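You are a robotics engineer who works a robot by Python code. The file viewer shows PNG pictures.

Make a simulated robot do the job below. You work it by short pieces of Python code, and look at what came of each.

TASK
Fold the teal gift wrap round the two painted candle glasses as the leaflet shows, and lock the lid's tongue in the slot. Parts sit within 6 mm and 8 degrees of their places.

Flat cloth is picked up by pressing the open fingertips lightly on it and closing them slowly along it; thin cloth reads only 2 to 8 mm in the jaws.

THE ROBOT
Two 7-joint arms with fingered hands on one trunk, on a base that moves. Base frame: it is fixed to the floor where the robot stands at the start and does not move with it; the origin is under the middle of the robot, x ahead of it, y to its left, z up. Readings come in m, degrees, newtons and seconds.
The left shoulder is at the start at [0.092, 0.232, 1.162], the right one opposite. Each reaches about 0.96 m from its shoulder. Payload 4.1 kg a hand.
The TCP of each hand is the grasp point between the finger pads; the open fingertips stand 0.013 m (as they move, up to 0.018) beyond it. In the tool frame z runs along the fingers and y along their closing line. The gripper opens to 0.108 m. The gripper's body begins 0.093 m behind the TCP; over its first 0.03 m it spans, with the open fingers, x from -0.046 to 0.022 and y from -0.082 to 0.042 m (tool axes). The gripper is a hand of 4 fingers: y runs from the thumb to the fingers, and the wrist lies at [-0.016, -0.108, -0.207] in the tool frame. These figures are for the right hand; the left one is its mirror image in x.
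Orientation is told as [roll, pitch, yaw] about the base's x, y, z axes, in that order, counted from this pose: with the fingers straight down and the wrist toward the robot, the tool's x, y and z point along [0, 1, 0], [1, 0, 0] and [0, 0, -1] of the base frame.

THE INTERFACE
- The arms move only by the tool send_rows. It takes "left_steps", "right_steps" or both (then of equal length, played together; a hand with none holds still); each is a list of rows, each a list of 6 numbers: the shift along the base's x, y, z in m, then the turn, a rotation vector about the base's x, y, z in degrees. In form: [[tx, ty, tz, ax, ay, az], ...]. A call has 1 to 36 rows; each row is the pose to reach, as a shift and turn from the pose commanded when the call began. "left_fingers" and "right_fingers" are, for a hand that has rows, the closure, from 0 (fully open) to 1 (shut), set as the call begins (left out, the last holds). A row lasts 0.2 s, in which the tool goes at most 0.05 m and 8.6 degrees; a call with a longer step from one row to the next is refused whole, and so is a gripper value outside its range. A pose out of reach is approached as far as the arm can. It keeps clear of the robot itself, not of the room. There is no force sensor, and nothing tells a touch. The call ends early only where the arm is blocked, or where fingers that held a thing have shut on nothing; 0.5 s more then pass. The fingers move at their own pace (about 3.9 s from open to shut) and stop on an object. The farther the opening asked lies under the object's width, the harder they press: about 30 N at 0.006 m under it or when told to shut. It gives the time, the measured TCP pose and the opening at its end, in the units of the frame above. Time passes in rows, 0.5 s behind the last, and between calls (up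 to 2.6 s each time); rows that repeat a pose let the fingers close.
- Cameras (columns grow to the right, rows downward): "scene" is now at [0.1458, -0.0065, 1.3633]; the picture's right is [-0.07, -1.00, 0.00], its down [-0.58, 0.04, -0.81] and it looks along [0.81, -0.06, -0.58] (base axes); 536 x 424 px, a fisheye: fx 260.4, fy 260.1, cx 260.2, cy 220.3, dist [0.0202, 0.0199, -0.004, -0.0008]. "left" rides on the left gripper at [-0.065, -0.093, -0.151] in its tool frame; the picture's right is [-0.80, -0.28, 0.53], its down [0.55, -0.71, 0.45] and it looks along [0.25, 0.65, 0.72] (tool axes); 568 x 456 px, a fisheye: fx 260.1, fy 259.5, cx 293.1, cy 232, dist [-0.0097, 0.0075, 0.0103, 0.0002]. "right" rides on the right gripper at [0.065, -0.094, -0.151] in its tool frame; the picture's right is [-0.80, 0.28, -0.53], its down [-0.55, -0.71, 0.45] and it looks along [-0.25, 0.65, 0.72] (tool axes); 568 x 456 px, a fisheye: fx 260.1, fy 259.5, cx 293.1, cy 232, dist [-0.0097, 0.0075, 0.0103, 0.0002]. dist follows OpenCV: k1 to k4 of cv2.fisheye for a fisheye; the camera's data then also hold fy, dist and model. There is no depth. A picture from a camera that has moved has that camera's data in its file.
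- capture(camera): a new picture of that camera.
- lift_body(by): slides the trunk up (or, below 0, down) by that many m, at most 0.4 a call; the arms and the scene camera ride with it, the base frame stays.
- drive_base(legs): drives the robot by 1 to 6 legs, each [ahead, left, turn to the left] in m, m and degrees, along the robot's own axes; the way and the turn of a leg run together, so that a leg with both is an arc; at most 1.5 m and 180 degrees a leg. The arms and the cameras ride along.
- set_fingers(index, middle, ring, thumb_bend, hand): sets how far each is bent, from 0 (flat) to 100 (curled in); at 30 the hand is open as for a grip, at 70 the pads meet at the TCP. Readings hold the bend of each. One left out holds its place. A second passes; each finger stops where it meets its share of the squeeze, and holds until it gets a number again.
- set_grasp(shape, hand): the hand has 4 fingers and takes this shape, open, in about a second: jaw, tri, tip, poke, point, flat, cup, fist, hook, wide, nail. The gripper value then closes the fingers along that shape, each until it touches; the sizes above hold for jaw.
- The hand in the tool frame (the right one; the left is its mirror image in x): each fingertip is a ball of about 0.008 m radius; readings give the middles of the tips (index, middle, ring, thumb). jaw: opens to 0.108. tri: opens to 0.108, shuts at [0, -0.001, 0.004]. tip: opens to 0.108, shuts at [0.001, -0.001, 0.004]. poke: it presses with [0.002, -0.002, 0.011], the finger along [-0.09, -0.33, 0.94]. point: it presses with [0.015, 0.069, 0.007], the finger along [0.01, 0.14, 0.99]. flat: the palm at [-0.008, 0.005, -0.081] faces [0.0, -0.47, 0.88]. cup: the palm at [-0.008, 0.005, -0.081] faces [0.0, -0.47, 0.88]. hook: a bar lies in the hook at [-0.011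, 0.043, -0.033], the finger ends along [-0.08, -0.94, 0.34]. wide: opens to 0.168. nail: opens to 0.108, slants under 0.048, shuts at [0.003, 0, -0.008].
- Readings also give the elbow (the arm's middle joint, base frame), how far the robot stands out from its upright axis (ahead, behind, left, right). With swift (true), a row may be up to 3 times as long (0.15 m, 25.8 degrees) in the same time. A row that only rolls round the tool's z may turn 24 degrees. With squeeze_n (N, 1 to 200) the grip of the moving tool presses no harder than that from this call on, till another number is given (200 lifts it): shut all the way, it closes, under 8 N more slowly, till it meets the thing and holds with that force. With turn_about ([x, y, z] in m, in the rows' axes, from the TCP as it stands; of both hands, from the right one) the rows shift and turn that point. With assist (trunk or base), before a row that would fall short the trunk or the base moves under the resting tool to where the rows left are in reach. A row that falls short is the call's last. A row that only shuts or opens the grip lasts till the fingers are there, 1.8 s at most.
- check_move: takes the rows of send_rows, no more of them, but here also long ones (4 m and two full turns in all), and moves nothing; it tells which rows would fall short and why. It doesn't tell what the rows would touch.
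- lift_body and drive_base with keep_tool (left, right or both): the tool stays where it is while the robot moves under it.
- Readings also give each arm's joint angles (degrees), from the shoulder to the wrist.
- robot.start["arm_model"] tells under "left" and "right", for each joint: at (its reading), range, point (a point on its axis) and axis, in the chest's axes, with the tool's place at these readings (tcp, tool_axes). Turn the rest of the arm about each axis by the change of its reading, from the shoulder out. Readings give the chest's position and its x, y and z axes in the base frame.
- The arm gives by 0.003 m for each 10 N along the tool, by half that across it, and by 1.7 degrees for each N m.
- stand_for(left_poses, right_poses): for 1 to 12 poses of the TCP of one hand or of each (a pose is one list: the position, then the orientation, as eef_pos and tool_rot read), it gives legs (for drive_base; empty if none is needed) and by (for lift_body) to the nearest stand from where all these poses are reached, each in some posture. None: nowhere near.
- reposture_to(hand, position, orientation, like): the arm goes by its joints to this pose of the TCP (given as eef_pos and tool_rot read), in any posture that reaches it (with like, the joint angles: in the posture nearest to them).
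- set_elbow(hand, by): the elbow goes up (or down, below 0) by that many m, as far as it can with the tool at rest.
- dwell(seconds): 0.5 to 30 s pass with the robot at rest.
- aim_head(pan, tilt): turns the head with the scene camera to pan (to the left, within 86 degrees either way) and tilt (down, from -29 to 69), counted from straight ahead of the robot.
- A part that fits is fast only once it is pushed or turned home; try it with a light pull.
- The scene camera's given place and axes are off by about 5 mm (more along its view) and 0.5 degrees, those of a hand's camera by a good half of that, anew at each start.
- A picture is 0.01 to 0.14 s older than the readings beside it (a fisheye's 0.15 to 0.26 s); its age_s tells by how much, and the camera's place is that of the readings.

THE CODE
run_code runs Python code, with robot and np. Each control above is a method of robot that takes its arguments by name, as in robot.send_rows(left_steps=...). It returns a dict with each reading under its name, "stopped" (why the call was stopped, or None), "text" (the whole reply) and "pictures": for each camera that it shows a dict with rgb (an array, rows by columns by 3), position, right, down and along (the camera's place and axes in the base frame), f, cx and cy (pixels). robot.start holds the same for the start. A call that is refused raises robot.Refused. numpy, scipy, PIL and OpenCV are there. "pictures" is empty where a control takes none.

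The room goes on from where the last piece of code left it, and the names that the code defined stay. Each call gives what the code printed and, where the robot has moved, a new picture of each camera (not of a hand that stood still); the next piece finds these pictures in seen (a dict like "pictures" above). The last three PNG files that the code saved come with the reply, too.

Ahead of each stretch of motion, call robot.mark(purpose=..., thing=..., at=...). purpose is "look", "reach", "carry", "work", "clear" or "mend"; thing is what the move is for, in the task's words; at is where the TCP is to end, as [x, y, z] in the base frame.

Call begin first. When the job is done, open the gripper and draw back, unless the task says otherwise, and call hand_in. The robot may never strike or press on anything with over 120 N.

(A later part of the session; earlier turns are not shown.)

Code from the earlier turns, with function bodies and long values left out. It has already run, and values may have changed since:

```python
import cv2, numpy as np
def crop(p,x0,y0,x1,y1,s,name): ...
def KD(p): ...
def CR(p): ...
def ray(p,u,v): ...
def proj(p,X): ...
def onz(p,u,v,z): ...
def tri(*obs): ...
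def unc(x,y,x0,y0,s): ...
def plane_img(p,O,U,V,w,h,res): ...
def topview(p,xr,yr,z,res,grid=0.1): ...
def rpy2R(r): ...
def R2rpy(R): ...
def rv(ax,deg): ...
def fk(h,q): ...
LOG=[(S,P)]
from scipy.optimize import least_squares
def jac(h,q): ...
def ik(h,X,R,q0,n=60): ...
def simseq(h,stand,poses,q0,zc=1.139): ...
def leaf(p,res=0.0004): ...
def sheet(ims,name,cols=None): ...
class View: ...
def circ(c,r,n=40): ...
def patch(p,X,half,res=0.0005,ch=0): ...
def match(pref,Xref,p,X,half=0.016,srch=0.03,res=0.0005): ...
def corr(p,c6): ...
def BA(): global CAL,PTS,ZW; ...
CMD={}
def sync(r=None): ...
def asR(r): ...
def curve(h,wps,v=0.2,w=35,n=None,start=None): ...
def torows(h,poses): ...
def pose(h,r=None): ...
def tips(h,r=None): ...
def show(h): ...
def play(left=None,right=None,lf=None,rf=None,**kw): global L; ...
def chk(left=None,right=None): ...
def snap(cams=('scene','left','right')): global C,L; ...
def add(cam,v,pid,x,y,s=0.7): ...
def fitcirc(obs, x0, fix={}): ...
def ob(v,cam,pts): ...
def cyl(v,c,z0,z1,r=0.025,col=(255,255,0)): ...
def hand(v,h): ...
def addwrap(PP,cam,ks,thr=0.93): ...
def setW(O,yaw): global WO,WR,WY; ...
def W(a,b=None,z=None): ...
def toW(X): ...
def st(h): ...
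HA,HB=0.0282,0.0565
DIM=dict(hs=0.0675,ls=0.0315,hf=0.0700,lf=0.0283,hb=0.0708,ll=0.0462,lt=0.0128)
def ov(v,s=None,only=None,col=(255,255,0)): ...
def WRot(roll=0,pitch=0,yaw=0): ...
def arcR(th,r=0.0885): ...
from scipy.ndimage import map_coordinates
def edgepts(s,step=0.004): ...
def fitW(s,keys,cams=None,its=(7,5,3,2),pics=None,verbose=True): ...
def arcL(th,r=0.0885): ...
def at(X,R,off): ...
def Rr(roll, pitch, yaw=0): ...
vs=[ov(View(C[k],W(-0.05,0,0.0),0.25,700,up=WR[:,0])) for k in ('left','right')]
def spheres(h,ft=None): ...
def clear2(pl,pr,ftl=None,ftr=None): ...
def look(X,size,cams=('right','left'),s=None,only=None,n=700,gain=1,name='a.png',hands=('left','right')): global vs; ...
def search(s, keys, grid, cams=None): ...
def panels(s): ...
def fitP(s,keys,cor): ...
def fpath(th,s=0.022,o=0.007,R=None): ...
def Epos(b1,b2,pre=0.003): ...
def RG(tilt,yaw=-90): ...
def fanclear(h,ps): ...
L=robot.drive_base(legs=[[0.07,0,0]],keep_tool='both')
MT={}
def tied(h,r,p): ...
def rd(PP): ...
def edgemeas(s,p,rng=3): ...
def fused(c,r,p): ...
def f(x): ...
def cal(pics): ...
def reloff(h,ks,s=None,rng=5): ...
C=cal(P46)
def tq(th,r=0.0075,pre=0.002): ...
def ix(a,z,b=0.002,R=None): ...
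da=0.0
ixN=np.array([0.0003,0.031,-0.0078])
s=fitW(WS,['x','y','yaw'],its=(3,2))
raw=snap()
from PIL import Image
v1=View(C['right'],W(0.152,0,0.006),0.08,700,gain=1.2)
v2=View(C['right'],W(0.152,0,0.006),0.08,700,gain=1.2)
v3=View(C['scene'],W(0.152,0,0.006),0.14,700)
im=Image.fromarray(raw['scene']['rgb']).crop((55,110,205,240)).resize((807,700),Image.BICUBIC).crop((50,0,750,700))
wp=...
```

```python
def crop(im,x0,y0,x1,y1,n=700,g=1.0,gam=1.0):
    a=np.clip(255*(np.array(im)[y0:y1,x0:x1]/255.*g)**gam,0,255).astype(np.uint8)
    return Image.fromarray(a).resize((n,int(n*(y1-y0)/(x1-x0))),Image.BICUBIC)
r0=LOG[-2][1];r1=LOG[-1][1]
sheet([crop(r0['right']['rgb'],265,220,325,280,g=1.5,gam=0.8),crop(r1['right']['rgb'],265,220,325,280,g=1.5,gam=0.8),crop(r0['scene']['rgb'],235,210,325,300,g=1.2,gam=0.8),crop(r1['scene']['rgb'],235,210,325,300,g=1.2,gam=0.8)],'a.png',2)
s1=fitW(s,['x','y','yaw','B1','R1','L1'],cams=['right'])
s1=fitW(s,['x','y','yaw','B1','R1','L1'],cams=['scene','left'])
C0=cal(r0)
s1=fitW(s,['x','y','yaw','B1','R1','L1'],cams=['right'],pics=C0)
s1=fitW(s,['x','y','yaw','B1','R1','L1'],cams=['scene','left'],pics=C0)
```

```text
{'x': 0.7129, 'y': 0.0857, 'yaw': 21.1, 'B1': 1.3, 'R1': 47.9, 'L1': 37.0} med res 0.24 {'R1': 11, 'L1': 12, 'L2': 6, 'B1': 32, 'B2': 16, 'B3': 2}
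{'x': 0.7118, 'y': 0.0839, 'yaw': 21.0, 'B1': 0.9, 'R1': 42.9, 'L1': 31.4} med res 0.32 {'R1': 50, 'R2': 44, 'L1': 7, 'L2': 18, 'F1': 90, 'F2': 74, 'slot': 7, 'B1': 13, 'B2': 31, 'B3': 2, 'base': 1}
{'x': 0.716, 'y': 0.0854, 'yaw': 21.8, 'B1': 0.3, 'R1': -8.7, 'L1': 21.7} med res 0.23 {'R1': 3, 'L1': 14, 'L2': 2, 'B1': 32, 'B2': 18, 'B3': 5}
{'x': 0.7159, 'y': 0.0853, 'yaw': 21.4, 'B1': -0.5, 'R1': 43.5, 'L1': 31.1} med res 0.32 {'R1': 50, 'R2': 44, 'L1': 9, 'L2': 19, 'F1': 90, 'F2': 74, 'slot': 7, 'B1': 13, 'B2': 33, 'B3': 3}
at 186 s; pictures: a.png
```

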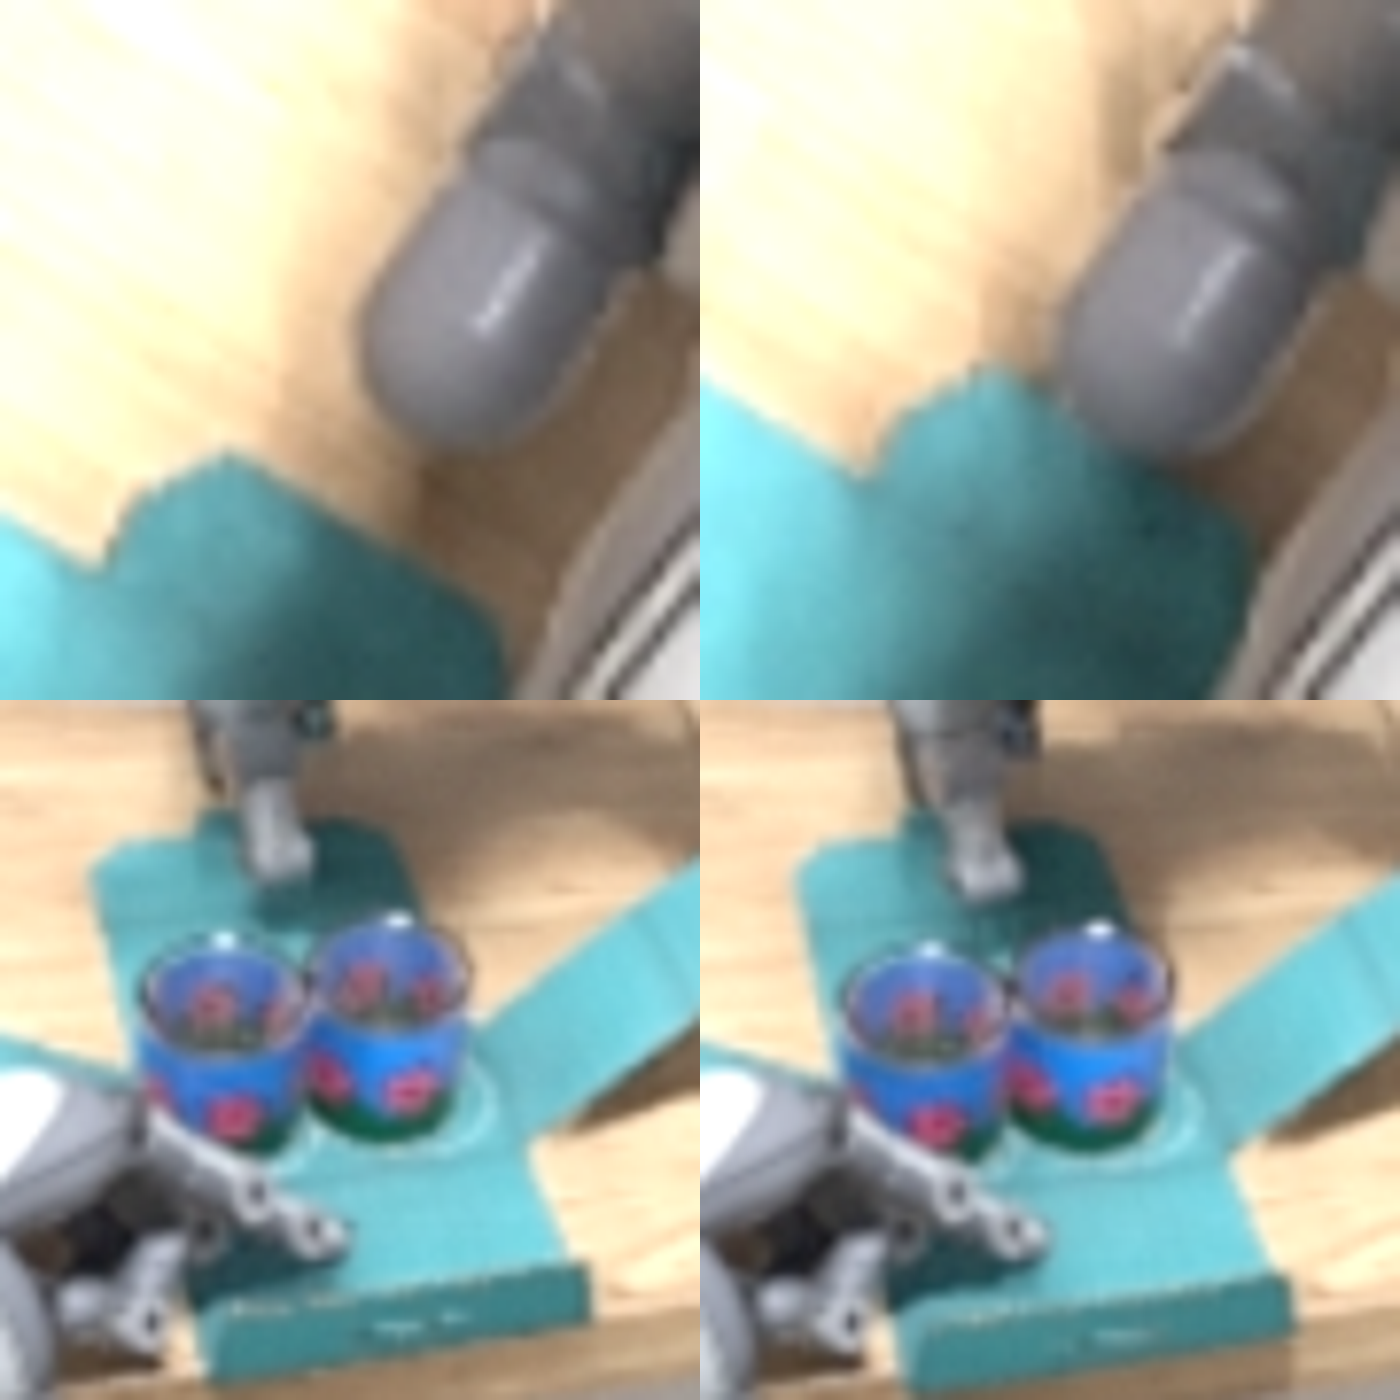

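```python
import cv2
def shift(i0,i1,box,ch=0):
    x0,y0,x1,y1=box;yy,xx=np.mgrid[y0:y1,x0:x1]
    A=cv2.GaussianBlur(i0[...,ch].astype(float),(0,0),0.8);B=cv2.GaussianBlur(i1[...,ch].astype(float),(0,0),0.8)
    r=least_squares(lambda d:(map_coordinates(B,[yy+d[1],xx+d[0]],order=3)*d[2]-A[yy,xx]).ravel(),[0.1,0.1,1],loss='soft_l1',f_scale=5)
    return np.round(r.x[:2],2)
for nm,b in dict(lidL=(242,225,256,240),lidR=(281,222,293,236),tong=(256,221,265,229),glassL=(254,250,272,266),glassR=(275,250,292,264),F2=(302,278,316,292),Rflap=(318,228,340,252),leaf=(80,140,180,210),trivet=(355,220,415,260),jar=(328,188,352,214)).items():
    print(nm,shift(r0['scene']['rgb'],r1['scene']['rgb'],b))
for nm,X in dict(lidL=(0.14,0.052,0.003),glassL=(-0.024,0.035,0.03),F2=(-0.1,-0.056,0.03)).items():
    p=C['scene'];u=proj(p,W(X)[None])[0]
    print(nm,u,[np.round(proj(p,W(np.array(X)+d)[None])[0]-u,3) for d in np.eye(3)*0.001])
```

```text
lidL [0.7  0.02]
lidR [1.73 1.53]
tong [0.39 0.2 ]
glassL [0.29 0.95]
glassR [0.37 1.2 ]
F2 [0.33 1.52]
Rflap [0.86 1.29]
leaf [ 0.01 -0.  ]
trivet [0.04 0.  ]
jar [0.04 0.  ]
lidL [246.9707 229.4278] [array([-0.051, -0.22 ]), array([-0.356,  0.039]), array([-0.01 , -0.281])]
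glassL [264.5008 263.8832] [array([-0.086, -0.314]), array([-0.437,  0.058]), array([ 0.006, -0.307])]
F2 [313.6031 283.137 ] [array([-0.149, -0.352]), array([-0.441,  0.078]), array([ 0.069, -0.301])]
at 186 s; pictures: none, as the robot has not moved
```

```python
a0,z0=0.154,0.018
wp=[ix(a0+x,z0+z) for x,z in [(-0.002,0.0005),(-0.004,0.0025),(-0.006,0.0045),(-0.008,0.0056),(-0.010,0.006),(-0.0115,0.006)]]
pl,Rl=CMD['left'];lw=[(pl-[0,0,min(0.003,0.0015*(i+1))],Rl) for i in range(len(wp))]
robot.mark(purpose='work',thing="lid's tongue",at=wp[-1][0].tolist())
def tview(a=0.142):
    look([a,0,0.008],0.08,cams=('right','right','scene','scene'),gain=1.4,hands=())
    ov(vs[1],s,None);hand(vs[1],'right');vs[3]=View(C['scene'],W(0.04,0,0.02),0.33,700);sheet([v.im for v in vs],'a.png',2)
if chk(left=lw,right=wp):
    play(left=lw,right=wp)
    snap();st('right');st('left')
    s=fitW(s,['x','y','yaw','B1','B2'])
    tview()
```

```text
left t 187.4 [0.5999 0.096  0.9065] [-33.2, -13.8, -16.7] err mm [1.8 0.9 7. ] w 0.1041 bend [30.0, 93.0, 95.0, 32.0] q [59.2, 54.1, -62.6, 122.3, -126.1, 35.4, -115.5] elbow v,z 0.40 1.06 stopped None
right t 187.4 [0.816  0.1271 0.9287] [0.1, 6.0, 21.4] err mm [-1.3 -0.6  1.2] w 0.0485 bend [58.0, 93.0, 95.0, 31.0] q [98.2, 44.3, -95.1, 82.9, -100.1, 56.5, -120.4] elbow v,z -0.44 1.25 stopped None
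right TCP w [109.4   1.6  20.7] tips w [[141.2, 1.4, 24.3], [110.4, -8.2, 71.7], [108.3, -25.3, 81.5], [78.4, -0.9, 33.7]] tool [[-0.0002, 0.0312, -0.0069], [-0.0098, -0.0043, -0.0508], [-0.0268, -0.0074, -0.0604], [-0.0026, -0.0322, -0.0097]]
left TCP w [-103.1   51.7   -1.5] tips w [[-57.6, 13.9, 10.9], [-90.4, 87.9, 33.8], [-81.0, 104.7, 31.3], [-146.3, 91.5, -21.6]] tool [[-0.0002, 0.0604, 0.0026], [0.01, -0.0036, -0.051], [0.0268, -0.0071, -0.06], [0.0069, -0.0617, 0.0021]]
{'x': 0.7104, 'y': 0.0841, 'yaw': 21.2, 'B1': 1.8, 'B2': -2.4} med res 0.35 {'R1': 65, 'R2': 49, 'L1': 24, 'L2': 25, 'F1': 96, 'F2': 74, 'slot': 6, 'B1': 39, 'B2': 48, 'B3': 4, 'base': 1}
at 187 s; pictures: scene, right, a.png
```

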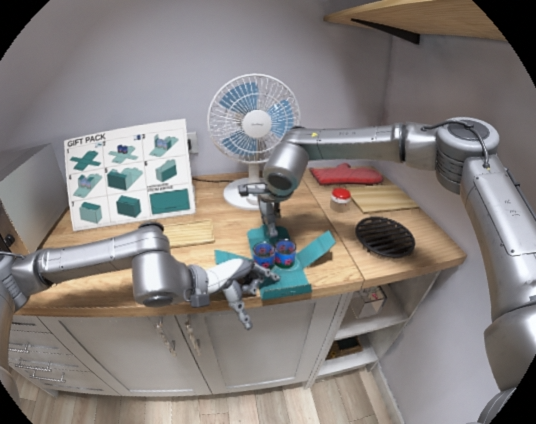

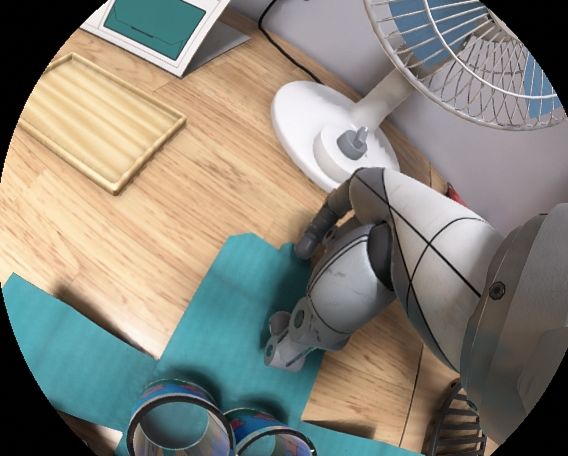

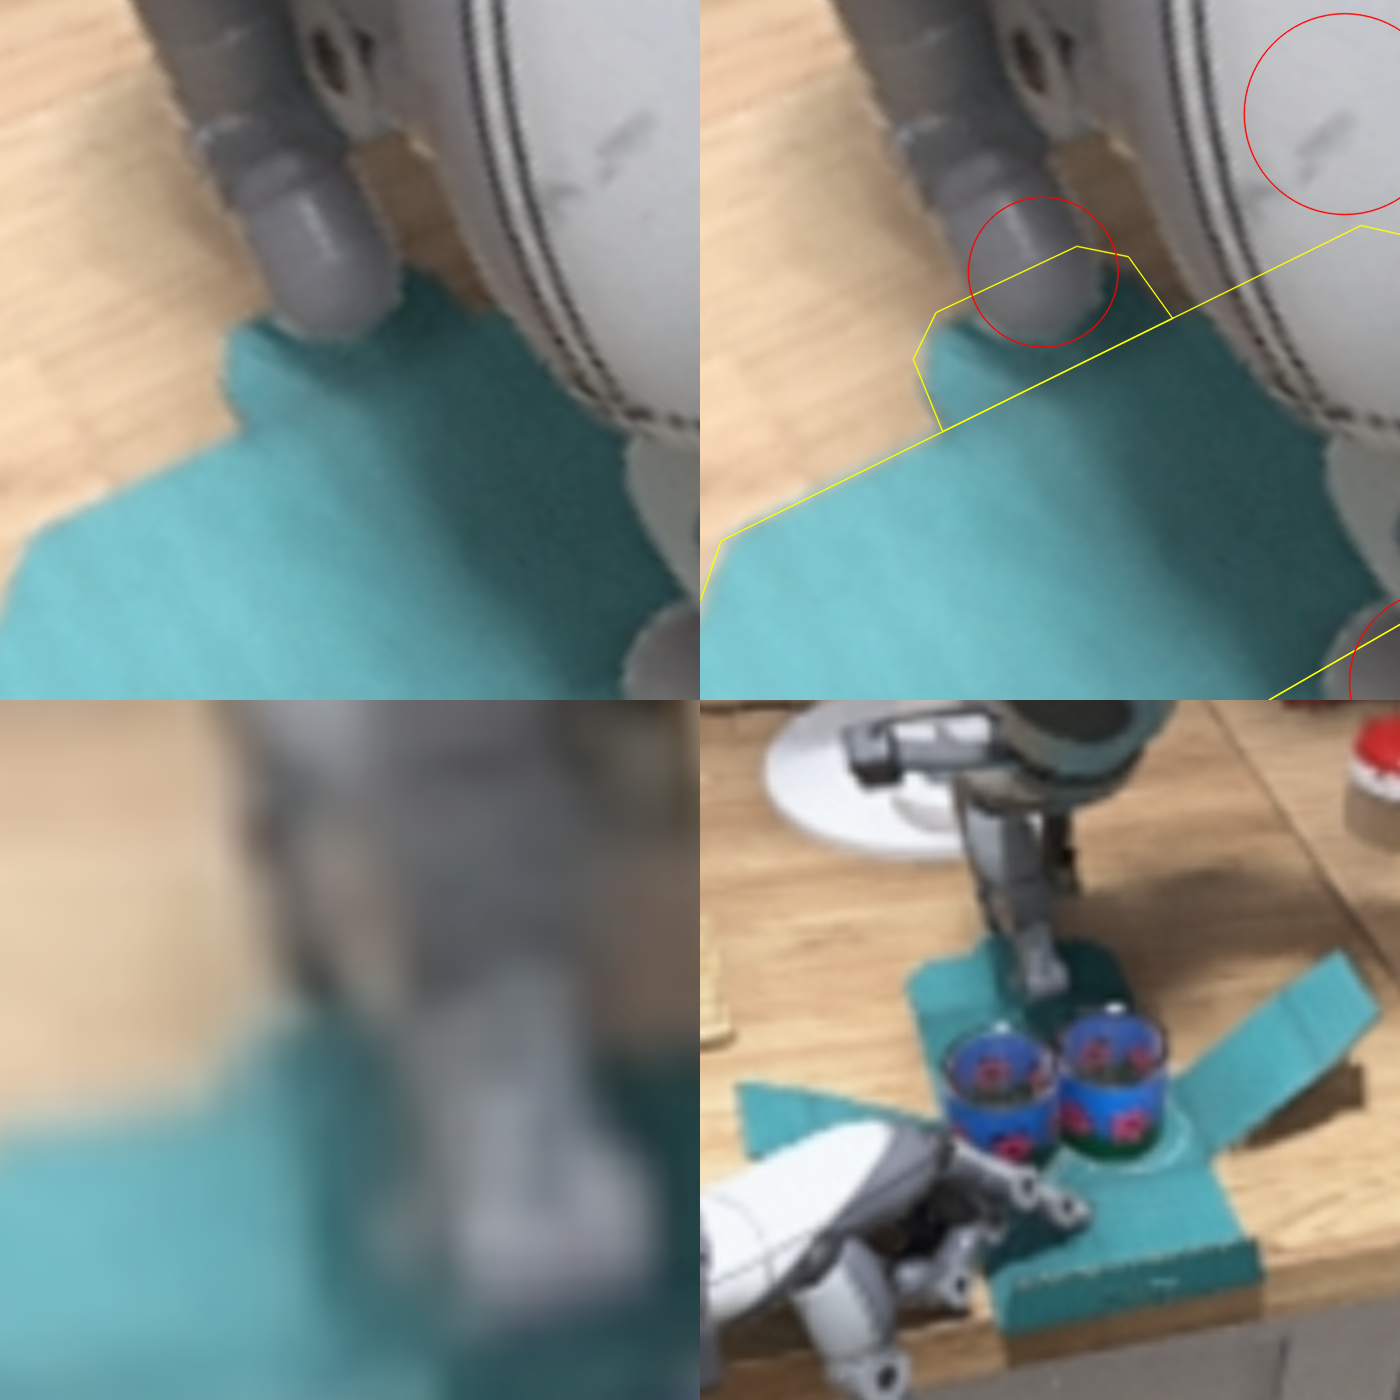

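```python
s=fitW(dict(s,B1=0,B2=0,B3=0),['x','y','yaw','R1','L1']);setW([s['x'],s['y'],0.908],s['yaw']);WS=dict(s)
reloff('right',['B1','B2','B3'])
def G(b1,b2,b3=0,t=0.006):
    a=np.radians(np.cumsum([b1,b2,b3]));l=np.array([DIM['hb'],DIM['ll'],t]);return np.array([HA+l@np.cos(a),0,0.0022+l@np.sin(a)])
stand=L['robot x, y, heading'];q0=L['right_joint angles']
seq=[(W(0.13,0,0.03),WRot(0,3,-30)),(W(0.145,0,0.025),WRot(0,0,-60)),(W(0.151,0,0.0),RG(0))]+[(W(G(b1,b2)),RG(t)) for b1,b2,t in[(8,10,15),(15,25,30),(20,40,40),(25,50,50),(25,65,60)]]
simseq('right',stand,seq,q0)
print('yaw +90')
seq=[(W(0.13,0,0.03),WRot(0,3,30)),(W(0.145,0,0.025),WRot(0,0,60)),(W(0.151,0,0.0),RG(0,90))]+[(W(G(b1,b2)),RG(t,90)) for b1,b2,t in[(8,10,15),(15,25,30),(20,40,40),(25,50,50),(25,65,60)]]
simseq('right',stand,seq,q0)
```

```text
{'x': 0.7105, 'y': 0.084, 'yaw': 21.1, 'R1': 42.6, 'L1': 32.1} med res 0.35 {'R1': 65, 'R2': 48, 'L1': 26, 'L2': 26, 'F1': 95, 'F2': 73, 'slot': 6, 'B1': 38, 'B2': 48, 'B3': 4, 'base': 1}
offset in right camera [ 1.3784 -0.8591] 48
   [0.832 0.131 0.938] [ 0.  3. -9.] err 0.000 [ 102.   37.  -98.   77. -104.   71.  -90.] elbow uvz [ 0.55 -0.39  1.26] wr [ 0.73 -0.14  1.15]
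   [0.846 0.136 0.933] [  0.   0. -39.] err 0.000 [ 102.   27. -100.   63. -100.   86.  -70.] elbow uvz [ 0.57 -0.32  1.25] wr [ 0.77 -0.08  1.14]
   [0.851 0.138 0.908] [  0.   0. -69.] err 0.000 [  98.   15. -101.   39.  -94.   99.  -57.] elbow uvz [ 0.58 -0.26  1.2 ] wr [ 0.83 -0.06  1.11]
   [0.848 0.137 0.936] [ 15.   0. -69.] err 0.000 [ 102.   23. -101.   60.  -98.   93.  -37.] elbow uvz [ 0.57 -0.3   1.24] wr [ 0.77 -0.06  1.13]
   [0.838 0.133 0.962] [ 30.  -0. -69.] err 0.000 [ 106.   28. -103.   76. -106.   90.  -17.] elbow uvz [ 0.56 -0.32  1.28] wr [ 0.71 -0.06  1.13]
   [0.823 0.128 0.98 ] [ 40.  -0. -69.] err 0.000 [ 109.   29. -104.   86. -111.   91.   -3.] elbow uvz [ 0.55 -0.33  1.3 ] wr [ 0.67 -0.06  1.13]
   [0.809 0.122 0.991] [ 50.   0. -69.] err 0.000 [ 111.   29. -106.   94. -117.   93.   10.] elbow uvz [ 0.55 -0.32  1.3 ] wr [ 0.63 -0.06  1.11]
   [0.797 0.117 0.992] [ 60.  -0. -69.] err 0.000 [ 111.   27. -108.  100. -124.   98.   23.] elbow uvz [ 0.55 -0.31  1.3 ] wr [ 0.6  -0.06  1.08]
yaw +90
   [0.832 0.131 0.938] [ 0.  3. 51.] err 0.000 [  90.   47.  -89.   77.  -86.   46. -166.] elbow uvz [ 0.52 -0.47  1.21] wr [ 0.75 -0.23  1.15]
   [0.846 0.136 0.933] [ 0.  0. 81.] err 0.316 [ 115.   68. -115.   90.  -96.   26. -166.] elbow uvz [ 0.42 -0.49  1.4 ] wr [ 0.68 -0.37  1.24]
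   [0.851 0.138 0.908] [  0.   0. 111.] err 0.192 [ 102.   46. -115.   95. -115.    6. -166.] elbow uvz [ 0.52 -0.45  1.27] wr [ 0.66 -0.24  1.05]
   [0.848 0.137 0.936] [-15.   0. 111.] err 0.139 [ 104.   48. -115.   96. -123.    4. -166.] elbow uvz [ 0.51 -0.45  1.29] wr [ 0.67 -0.25  1.07]
   [0.838 0.133 0.962] [-30.  -0. 111.] err 0.000 [ 124.   35. -141.   83. -145.  -25. -131.] elbow uvz [ 0.51 -0.34  1.38] wr [ 0.74 -0.28  1.15]
   [0.823 0.128 0.98 ] [-40.   0. 111.] err 0.000 [ 123.   44. -132.   94. -142.  -10. -146.] elbow uvz [ 0.49 -0.4   1.38] wr [ 0.7  -0.28  1.15]
   [0.809 0.122 0.991] [-50.   0. 111.] err 0.000 [ 114.   54. -117.  104. -144.    5. -160.] elbow uvz [ 0.47 -0.47  1.35] wr [ 0.65 -0.28  1.14]
   [0.797 0.117 0.992] [-60.  -0. 111.] err 0.000 [  99.   61.  -98.  113. -154.   19. -167.] elbow uvz [ 0.46 -0.53  1.28] wr [ 0.62 -0.28  1.11]
at 187 s; pictures: none, as the robot has not moved
```

```python
ftN=[[0.001,0.022,-0.008],[-0.0098,-0.0043,-0.0508],[-0.0268,-0.0074,-0.0604],[0,-0.022,-0.009]]
for b1,b2,t in[(0,0,0),(8,10,15),(15,25,30),(20,40,40),(25,50,50),(25,65,60)]:
    ps=[(W(G(b1,b2)),RG(t))];print(b1,b2,t,end=' ');clear2([pose('left')],ps,None,ftN)
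ps=curve('right',[(W(0.125,0,0.032),WRot(0,3,-25)),(W(0.147,0,0.025),WRot(0,0,-70)),(W(0.151,0,0.010),RG(0))],v=0.1,w=38)
fanclear('right',ps);clear2([pose('left')],ps);print(len(ps),chk(right=ps))
# earlier nail-pinch readings
for i,(r,_) in enumerate(LOG):
    if r['right_shape']=='nail' or r['left_shape']=='nail':
        h='right' if r['right_shape']=='nail' else 'left'
        print(i,r['time_s'],h,r[h+'_eef_pos'],r[h+'_tool_rot'],r[h+'_width'],r[h+'_fingertips'][0],r[h+'_fingertips'][3])
```

```text
0 0 0 hand-hand clearance (0.143, 0, 'f0', 'palm')
8 10 15 hand-hand clearance (0.12, 0, 'f0', 'palm')
15 25 30 hand-hand clearance (0.09, 0, 'mcp', 'palm')
20 40 40 hand-hand clearance (0.065, 0, 'palm', 'wrist')
25 50 50 hand-hand clearance (0.038, 0, 'palm', 'wrist')
25 65 60 hand-hand clearance (0.009, 0, 'palm', 'wrist')
fan clearance (0.048, 12, 'cam')
hand-hand clearance (0.084, 0, 'f0', 'thumb')
13 True
10 44.1 right [0.7793, -0.0484, 0.9352] [0.0, 0.1, 15.3] 0.0487 [-0.0008, 0.0325, -0.0076] [-0.0032, -0.0332, -0.0095]
11 45.5 right [0.7784, -0.0448, 0.9119] [0.0, -0.3, 15.4] 0.0517 [-0.0001, 0.0333, -0.0067] [-0.001, -0.0333, -0.0066]
12 47.2 right [0.7787, -0.0445, 0.9103] [0.0, -0.4, 15.2] 0.0399 [0.001, 0.0271, -0.0089] [-0.0011, -0.0281, -0.0083]
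13 48.9 right [0.7765, -0.0364, 0.9468] [-0.2, 0.1, 15.4] 0.0385 [0.001, 0.0269, -0.0067] [-0.0007, -0.0288, -0.0089]
14 51.6 right [0.7617, 0.0143, 0.9928] [-25.5, 0.1, 15.5] 0.0382 [0.001, 0.0261, -0.0079] [-0.0007, -0.0288, -0.0089]
15 53.3 right [0.7475, 0.0569, 1.0013] [-25.5, 0.1, 15.5] 0.0387 [0.001, 0.0261, -0.0079] [-0.0006, -0.0277, -0.0093]
16 55.4 right [0.7474, 0.0566, 1.0008] [-25.5, 0.1, 15.5] 0.067 [0.0001, 0.0411, 0.0019] [-0.0047, -0.0413, -0.0009]
17 55.4 right [0.7474, 0.0566, 1.0008] [-25.5, 0.1, 15.5] 0.067 [0.0001, 0.0411, 0.0019] [-0.0047, -0.0413, -0.0009]
18 60.1 right [0.8023, -0.0109, 1.0362] [0.2, -0.2, 16.9] 0.067 [0.0001, 0.0411, 0.0019] [-0.0047, -0.0413, -0.0009]
19 66.7 right [0.802, -0.0108, 1.0362] [0.2, -0.2, 16.9] 0.067 [0.0001, 0.0411, 0.0019] [-0.0047, -0.0413, -0.0009]
20 68.8 right [0.6368, -0.0536, 1.0359] [0.3, -0.2, 17.2] 0.067 [0.0001, 0.0411, 0.0019] [-0.0047, -0.0413, -0.0009]
38 135.9 right [0.8441, 0.1428, 0.9445] [0.4, 8.2, 22.6] 0.0476 [0.0003, 0.031, -0.0078] [-0.0023, -0.032, -0.0089]
39 140.2 right [0.8362, 0.1449, 0.9152] [0.5, 7.7, 22.6] 0.0478 [0.0002, 0.0342, -0.008] [-0.0023, -0.032, -0.0089]
40 141.6 right [0.8303, 0.1415, 0.9257] [0.4, 7.8, 22.7] 0.0453 [0.0011, 0.0274, -0.0084] [-0.0023, -0.032, -0.0089]
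41 144.9 right [0.819, 0.1326, 0.9237] [0.4, 7.8, 22.6] 0.0475 [0.0004, 0.0314, -0.0072] [-0.0023, -0.032, -0.0089]
42 149.5 right [0.8377, 0.1408, 0.926] [0.4, 3.0, 23.0] 0.0664 [0.0002, 0.0411, 0.0019] [-0.003, -0.0413, 0.0011]
43 153.0 right [0.8136, 0.1554, 0.9158] [0.4, 7.6, 23.0] 0.047 [0.0001, 0.0314, -0.0082] [-0.0021, -0.0331, -0.0093]
44 154.6 right [0.8047, 0.1521, 0.9562] [0.2, 8.1, 23.1] 0.0484 [-0.0002, 0.0326, -0.0083] [-0.0012, -0.032, -0.0088]
45 158.9 right [0.8047, 0.1529, 0.9562] [0.2, 8.1, 23.1] 0.0484 [-0.0002, 0.0326, -0.0083] [-0.0012, -0.032, -0.0088]
46 162.6 right [0.8597, 0.1475, 0.9285] [-0.1, -0.2, -67.1] 0.0421 [0.001, 0.0276, -0.0083] [-0.0012, -0.0287, -0.0089]
47 168.0 right [0.8662, 0.1444, 0.9096] [-0.3, -0.5, -69.5] 0.02 [0.0019, 0.0176, -0.0081] [0.001, -0.0173, -0.0087]
48 170.0 right [0.86, 0.1422, 0.9092] [-0.3, -0.5, -69.5] 0.0367 [0.0005, 0.026, -0.0078] [-0.0007, -0.0254, -0.0087]
49 174.8 right [0.8509, 0.1406, 0.9163] [33.6, 0.6, -69.3] 0.0107 [0.0021, 0.0141, -0.0075] [0.0012, -0.0138, -0.0093]
50 178.7 right [0.8373, 0.133, 0.9259] [-0.2, 2.9, 21.2] 0.0666 [0.0002, 0.0409, 0.0019] [-0.0043, -0.0412, 0.0001]
51 181.2 right [0.8184, 0.1296, 0.9259] [0.2, 3.2, 21.6] 0.0667 [0.0002, 0.0409, 0.0019] [-0.0043, -0.0412, 0.0001]
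52 183.9 right [0.8426, 0.1381, 0.9156] [0.1, 6.0, 21.4] 0.0481 [-0.0001, 0.0312, -0.0086] [-0.0026, -0.0322, -0.0097]
53 183.9 right [0.8426, 0.1381, 0.9156] [0.1, 6.0, 21.4] 0.0481 [-0.0001, 0.0312, -0.0086] [-0.0026, -0.0322, -0.0097]
54 185.8 right [0.8287, 0.1348, 0.9223] [0.1, 6.0, 21.4] 0.0483 [-0.0002, 0.0312, -0.0069] [-0.0026, -0.0322, -0.0097]
55 187.4 right [0.816, 0.1271, 0.9287] [0.1, 6.0, 21.4] 0.0485 [-0.0002, 0.0312, -0.0069] [-0.0026, -0.0322, -0.0097]
at 187 s; pictures: scene
```

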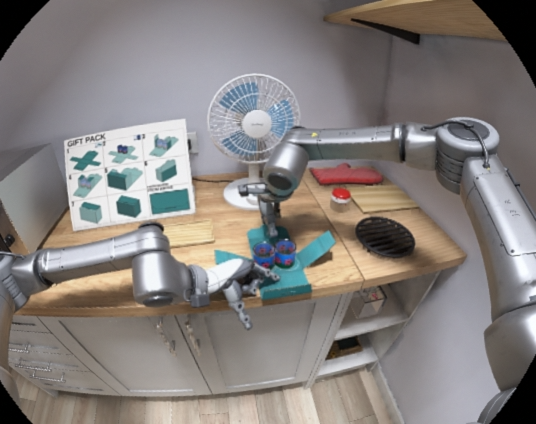

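```python
ims=[]
for i in (12,13,15,47,48,49):
    r,rw=LOG[i];p=tied('right',r,rw['right']);v=View(p,pose('right',r)[0],0.09,560,gain=1.3);ims.append(v.im)
sheet(ims,'a.png',3)
```

```text
at 187 s; pictures: a.png
```

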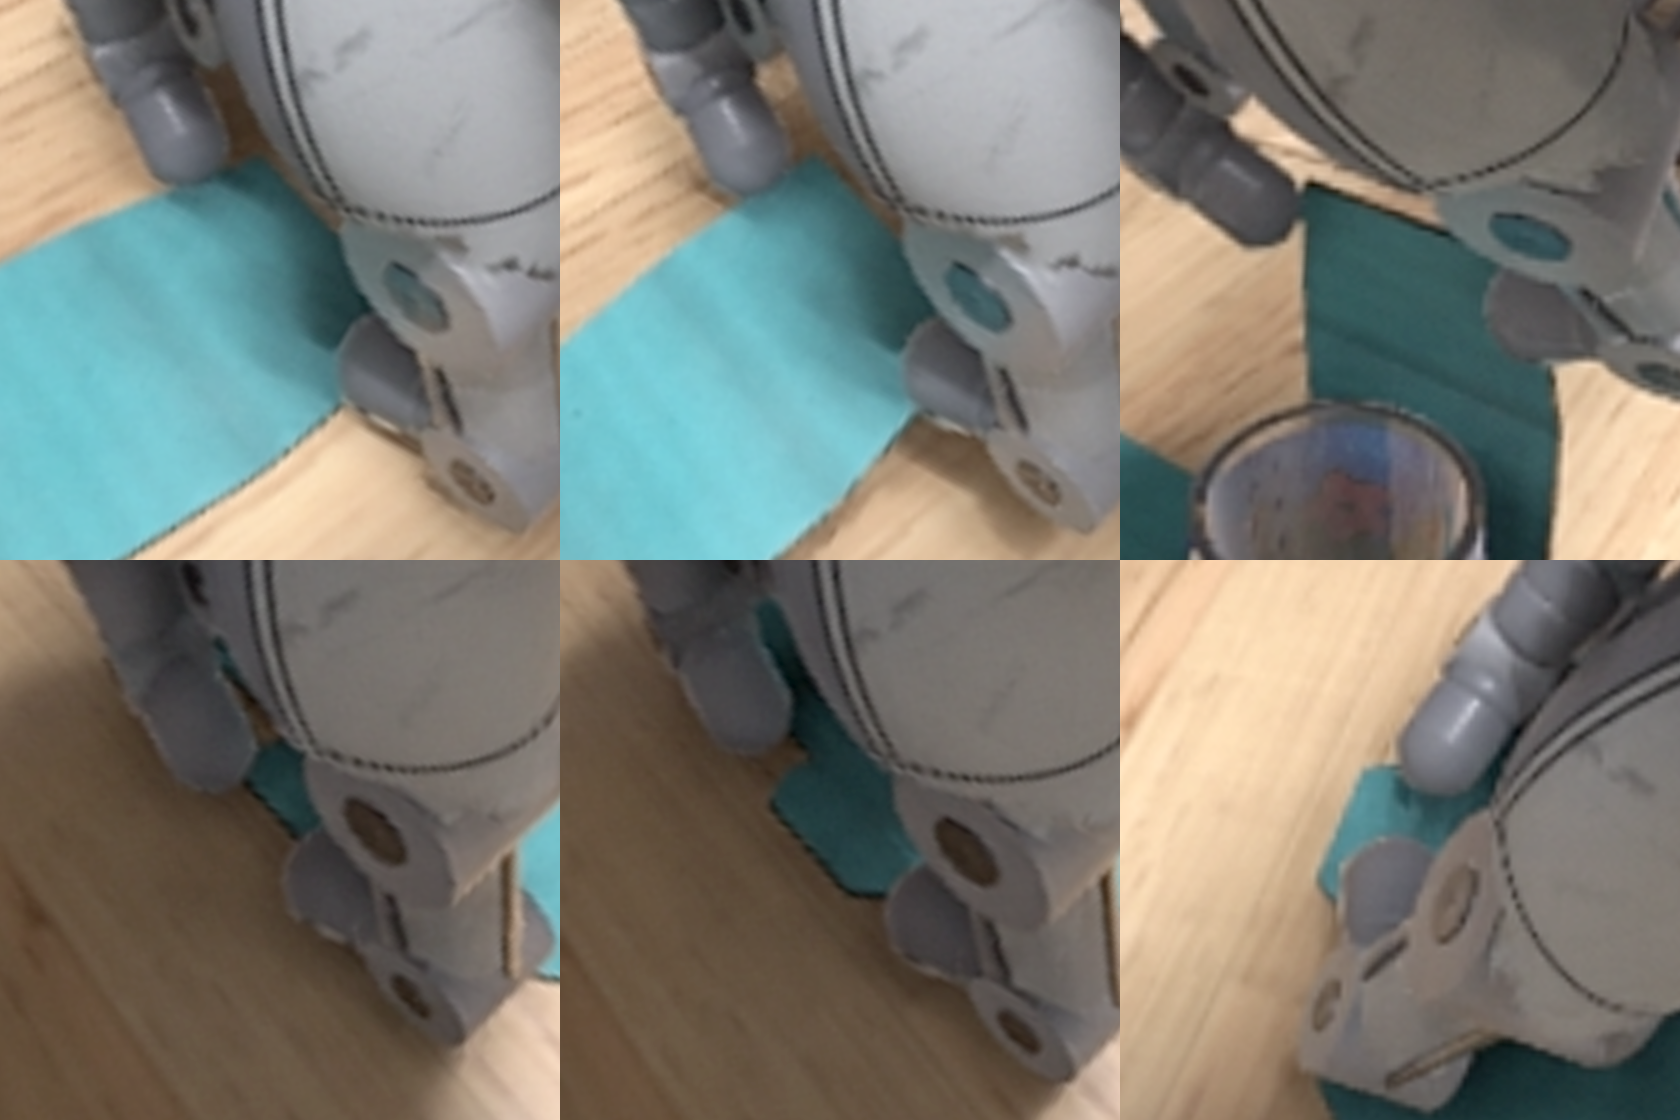

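```python
RP=RG(0,-91.5)
ps=curve('right',[(W(0.125,0,0.028),WRot(0,3,-25)),(W(0.146,0,0.02),WRot(0,0,-70)),(W(0.151,0,0.007),RP)],v=0.1,w=38)
robot.mark(purpose='reach',thing="lid's tongue",at=ps[-1][0].tolist())
play(right=ps,rf=0.63)
snap();st('right');st('left')
s=fitW(s,['x','y','yaw']);d=reloff('right',['B1','B2','B3'])
p=tied('right',L,C['right']['raw'])
v1=View(p,W(0.15,0,0.003),0.09,700,gain=1.6);v2=View(p,W(0.15,0,0.003),0.09,700,gain=1.6);ov(v2,WS,None);hand(v2,'right')
sheet([v1.im,v2.im],'a.png',2)
```

```text
right t 191.1 [0.8504 0.1405 0.9167] [0.0, 0.1, -70.2] err mm [-0.9  2.   1.7] w 0.0391 bend [62.0, 93.0, 95.0, 29.0] q [99.5, 15.8, -100.8, 39.8, -92.6, 100.4, -55.3] elbow v,z -0.26 1.21 stopped None
right TCP w [150.9   2.2   8.7] tips w [[151.1, -25.6, 15.5], [141.2, 6.7, 59.5], [123.9, 10.5, 68.5], [151.1, 30.0, 17.6]] tool [[0.0009, 0.0278, -0.0068], [-0.0098, -0.0043, -0.0508], [-0.0272, -0.0078, -0.0598], [-0.0004, -0.0278, -0.0089]]
left TCP w [-98.8  51.5  -1.6] tips w [[-53.1, 14.0, 10.8], [-86.3, 87.8, 33.6], [-77.0, 104.7, 31.1], [-142.3, 91.1, -21.7]] tool [[-0.0002, 0.0604, 0.0026], [0.01, -0.0036, -0.051], [0.0268, -0.0071, -0.06], [0.0069, -0.0617, 0.0021]]
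{'x': 0.7097, 'y': 0.0833, 'yaw': 21.0} med res 0.37 {'base': 2, 'R1': 51, 'R2': 42, 'L1': 29, 'L2': 18, 'F1': 104, 'F2': 74, 'slot': 7, 'B1': 30, 'B2': 32, 'B3': 4}
offset in right camera [-2.4656 -0.9446] 26
at 191 s; pictures: scene, right, a.png
```

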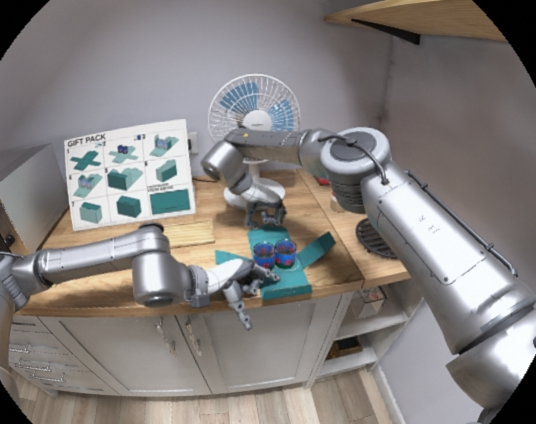

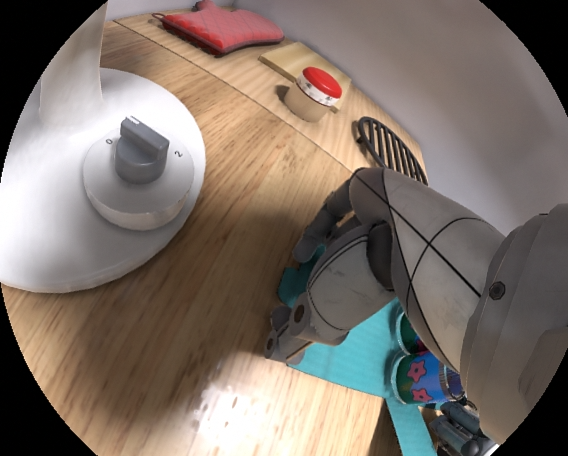

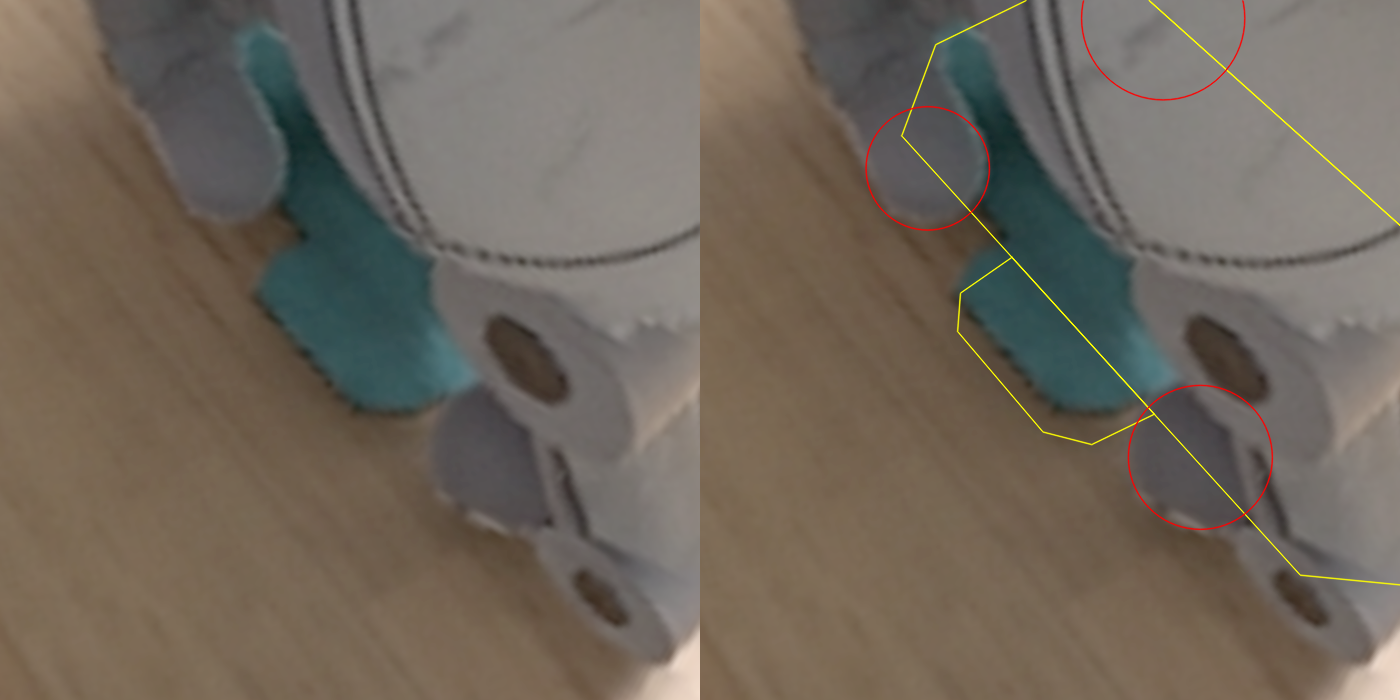

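```python
print([k for k in dir(v1) if not k.startswith('_')])
def ortho(p,a0,b0,z,size=0.06,n=600,g=1.0):
    u=(np.arange(n)-n/2)*size/n;B,A=np.meshgrid(b0-u,a0-u);X=W(np.c_[A.ravel(),B.ravel(),np.full(n*n,z)]);uv=proj(p,X).astype(np.float32).reshape(n,n,2)
    im=Image.fromarray(np.clip(cv2.remap(p['rgb'],uv[...,0],uv[...,1],cv2.INTER_CUBIC)*float(g),0,255).astype(np.uint8));from PIL import ImageDraw;d=ImageDraw.Draw(im)
    st_=0.005 if size<0.1 else 0.01
    for k in range(-60,60):
        y=n/2-(k*st_-a0)*n/size;x=n/2-(k*st_-b0)*n/size
        if 0<y<n:d.text((0,y-5),'%d'%round(k*st_*1000),fill=(255,255,0))
        if 0<x<n:d.text((x-6,0),'%d'%round(k*st_*1000),fill=(255,255,0))
        for j in range(-60,60):
            x=n/2-(j*st_-b0)*n/size
            if 0<x<n and 0<y<n:d.rectangle([x-1,y-1,x,y],fill=(255,255,0))
    return im
sheet([ortho(p,0.15,0,0.003,g=2),ortho(p,0.15,0,0.0047,g=2),ortho(C['right'],0.15,0,0.003,g=2),ortho(C['scene'],0.15,0,0.003,g=1.3)],'a.png',2)
print(toW(p['position']),toW(C['right']['position']),toW(CMD['right'][0]+CMD['right'][1]@MT['right'][0]),toW(pose('right')[0]+pose('right')[1]@MT['right'][0]))
```

```text
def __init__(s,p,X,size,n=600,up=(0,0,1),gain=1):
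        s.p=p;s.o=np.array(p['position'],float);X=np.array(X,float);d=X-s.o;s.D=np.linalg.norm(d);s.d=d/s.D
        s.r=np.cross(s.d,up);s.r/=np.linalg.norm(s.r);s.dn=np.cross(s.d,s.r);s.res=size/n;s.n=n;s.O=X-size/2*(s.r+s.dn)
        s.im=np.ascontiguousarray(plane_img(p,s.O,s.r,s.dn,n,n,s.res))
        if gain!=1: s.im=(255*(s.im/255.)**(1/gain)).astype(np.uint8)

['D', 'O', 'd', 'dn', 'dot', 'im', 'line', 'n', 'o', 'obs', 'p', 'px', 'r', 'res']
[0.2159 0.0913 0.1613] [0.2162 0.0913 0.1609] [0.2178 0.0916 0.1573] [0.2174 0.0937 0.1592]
at 191 s; pictures: a.png
```

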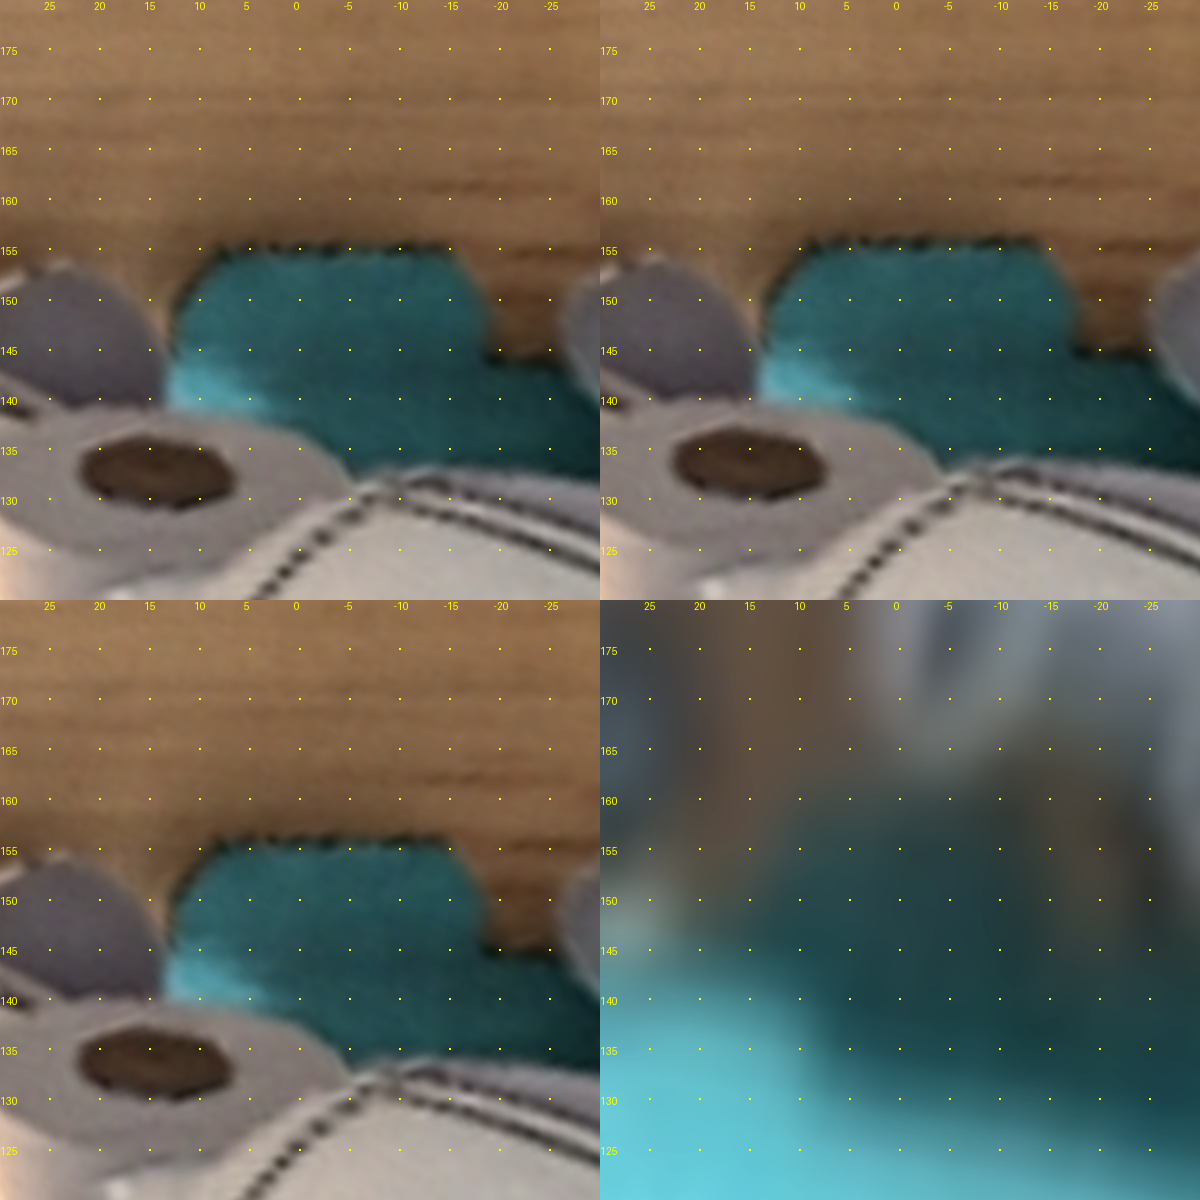

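```python
P0=W(0.1502,-0.0035,0.0003)
wp=[(W(0.1504,-0.003,0.004),RP),(P0,RP)]
robot.mark(purpose='reach',thing="lid's tongue",at=P0.tolist())
play(right=wp)
play(right=[(P0,RP)],rf=0.9,squeeze_n=8)
snap();st('right')
p=tied('right',L,C['right']['raw'])
v1=View(p,W(0.15,0,0.003),0.08,600,gain=1.7)
sheet([v1.im,ortho(p,0.15,0,0.003,g=2)],'a.png',2)
```

```text
right t 192.0 [0.8527 0.1359 0.9119] [0.1, 0.0, -70.3] err mm [0.9 1.  3.6] w 0.0396 bend [62.0, 93.0, 95.0, 29.0] q [99.1, 16.2, -101.0, 40.4, -92.8, 100.0, -55.0] elbow v,z -0.27 1.20 stopped None
right t 193.3 [0.8531 0.1355 0.9116] [0.1, 0.0, -70.3] err mm [1.3 0.6 3.3] w 0.0237 bend [70.0, 97.0, 99.0, 29.0] q [99.0, 16.1, -101.1, 40.1, -92.9, 100.0, -55.1] elbow v,z -0.27 1.20 stopped None
right TCP w [151.6  -3.4   3.6] tips w [[153.5, -22.2, 11.2], [141.9, 0.7, 61.0], [124.9, 4.5, 69.5], [151.7, 17.2, 12.7]] tool [[0.0024, 0.0187, -0.0076], [-0.0097, -0.0039, -0.0574], [-0.0268, -0.0072, -0.0659], [-0.0004, -0.0206, -0.0091]]
at 193 s; pictures: scene, right, a.png
```

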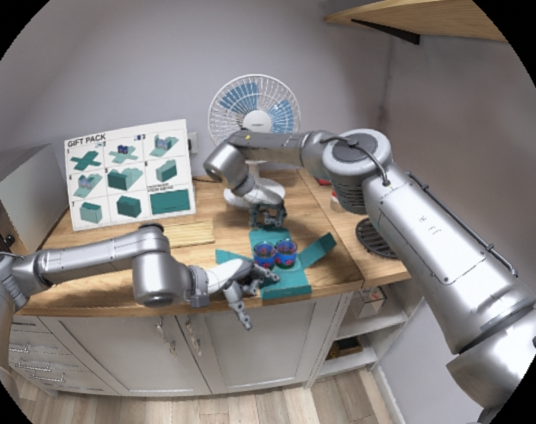

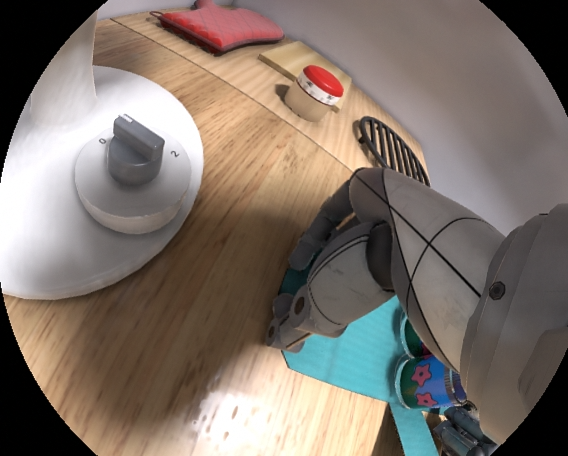

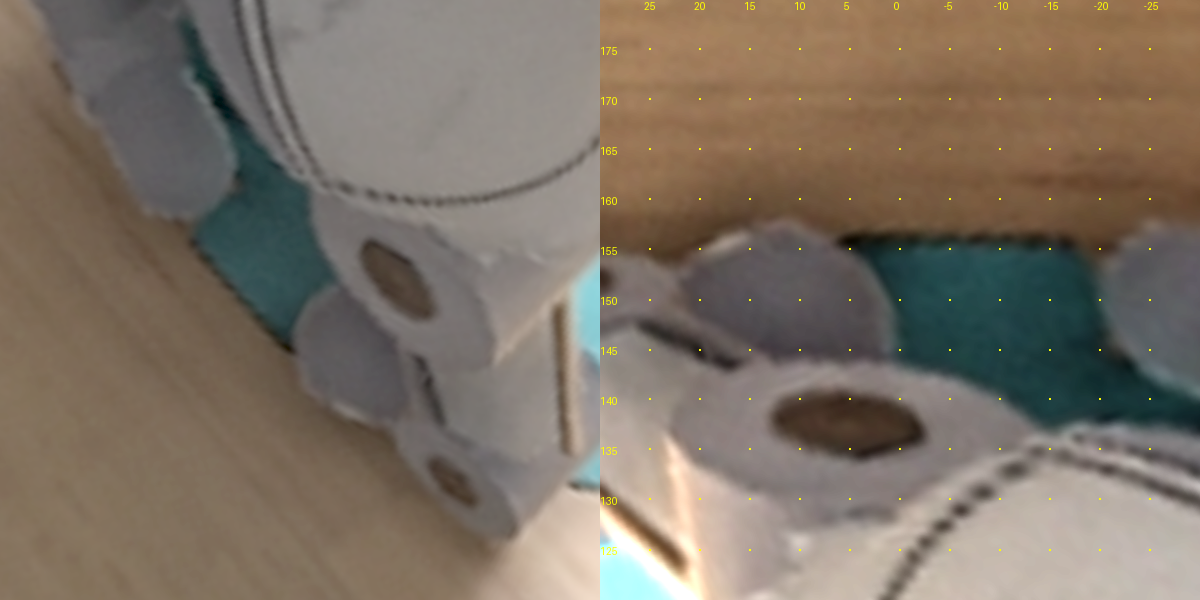

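```python
def GP(b1,b2,tilt,b3=0): return at(G(b1,b2,b3,0.005)+[0,-0.0035,0],RG(tilt,-91.5),[0,0,-0.0015])
ps=[(P0,RP)]*2+curve('right',[GP(2,4,2),GP(5,12,10),GP(8,18,18)],v=0.035,w=25)
robot.mark(purpose='work',thing="back wall and lid of the gift wrap",at=GP(25,55,48)[0].tolist())
if chk(right=ps):
    play(right=ps)
    snap();st('right')
    s=fitW(dict(s,B1=8,B2=18),['x','y','yaw','B1','B2'])
    vs=[View(C['right'],pose('right')[0],0.1,700,gain=1.6),View(C['scene'],W(0.07,0,0.02),0.25,700)];sheet([v.im for v in vs],'a.png',2)
```

```text
right t 195.3 [0.8484 0.133  0.9414] [18.1, 0.5, -70.2] err mm [1.6 0.  0.3] w 0.0226 bend [70.0, 100.0, 100.0, 29.0] q [103.9, 25.0, -101.6, 64.0, -98.9, 92.8, -31.2] elbow v,z -0.31 1.25 stopped None
right TCP w [146.3  -4.1  33.4] tips w [[145.0, -24.4, 41.2], [117.8, -0.9, 90.9], [99.3, 1.8, 92.0], [143.6, 14.6, 41.9]] tool [[0.0017, 0.0203, -0.0078], [-0.0093, -0.003, -0.0635], [-0.0266, -0.0053, -0.0703], [-0.0004, -0.0187, -0.0089]]
{'x': 0.7093, 'y': 0.0815, 'yaw': 19.5, 'B1': 10.2, 'B2': 9.2} med res 0.36 {'R1': 50, 'R2': 44, 'L1': 30, 'L2': 19, 'F1': 101, 'F2': 74, 'slot': 6, 'B1': 34, 'B2': 33, 'B3': 4}
at 195 s; pictures: scene, right, a.png
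```

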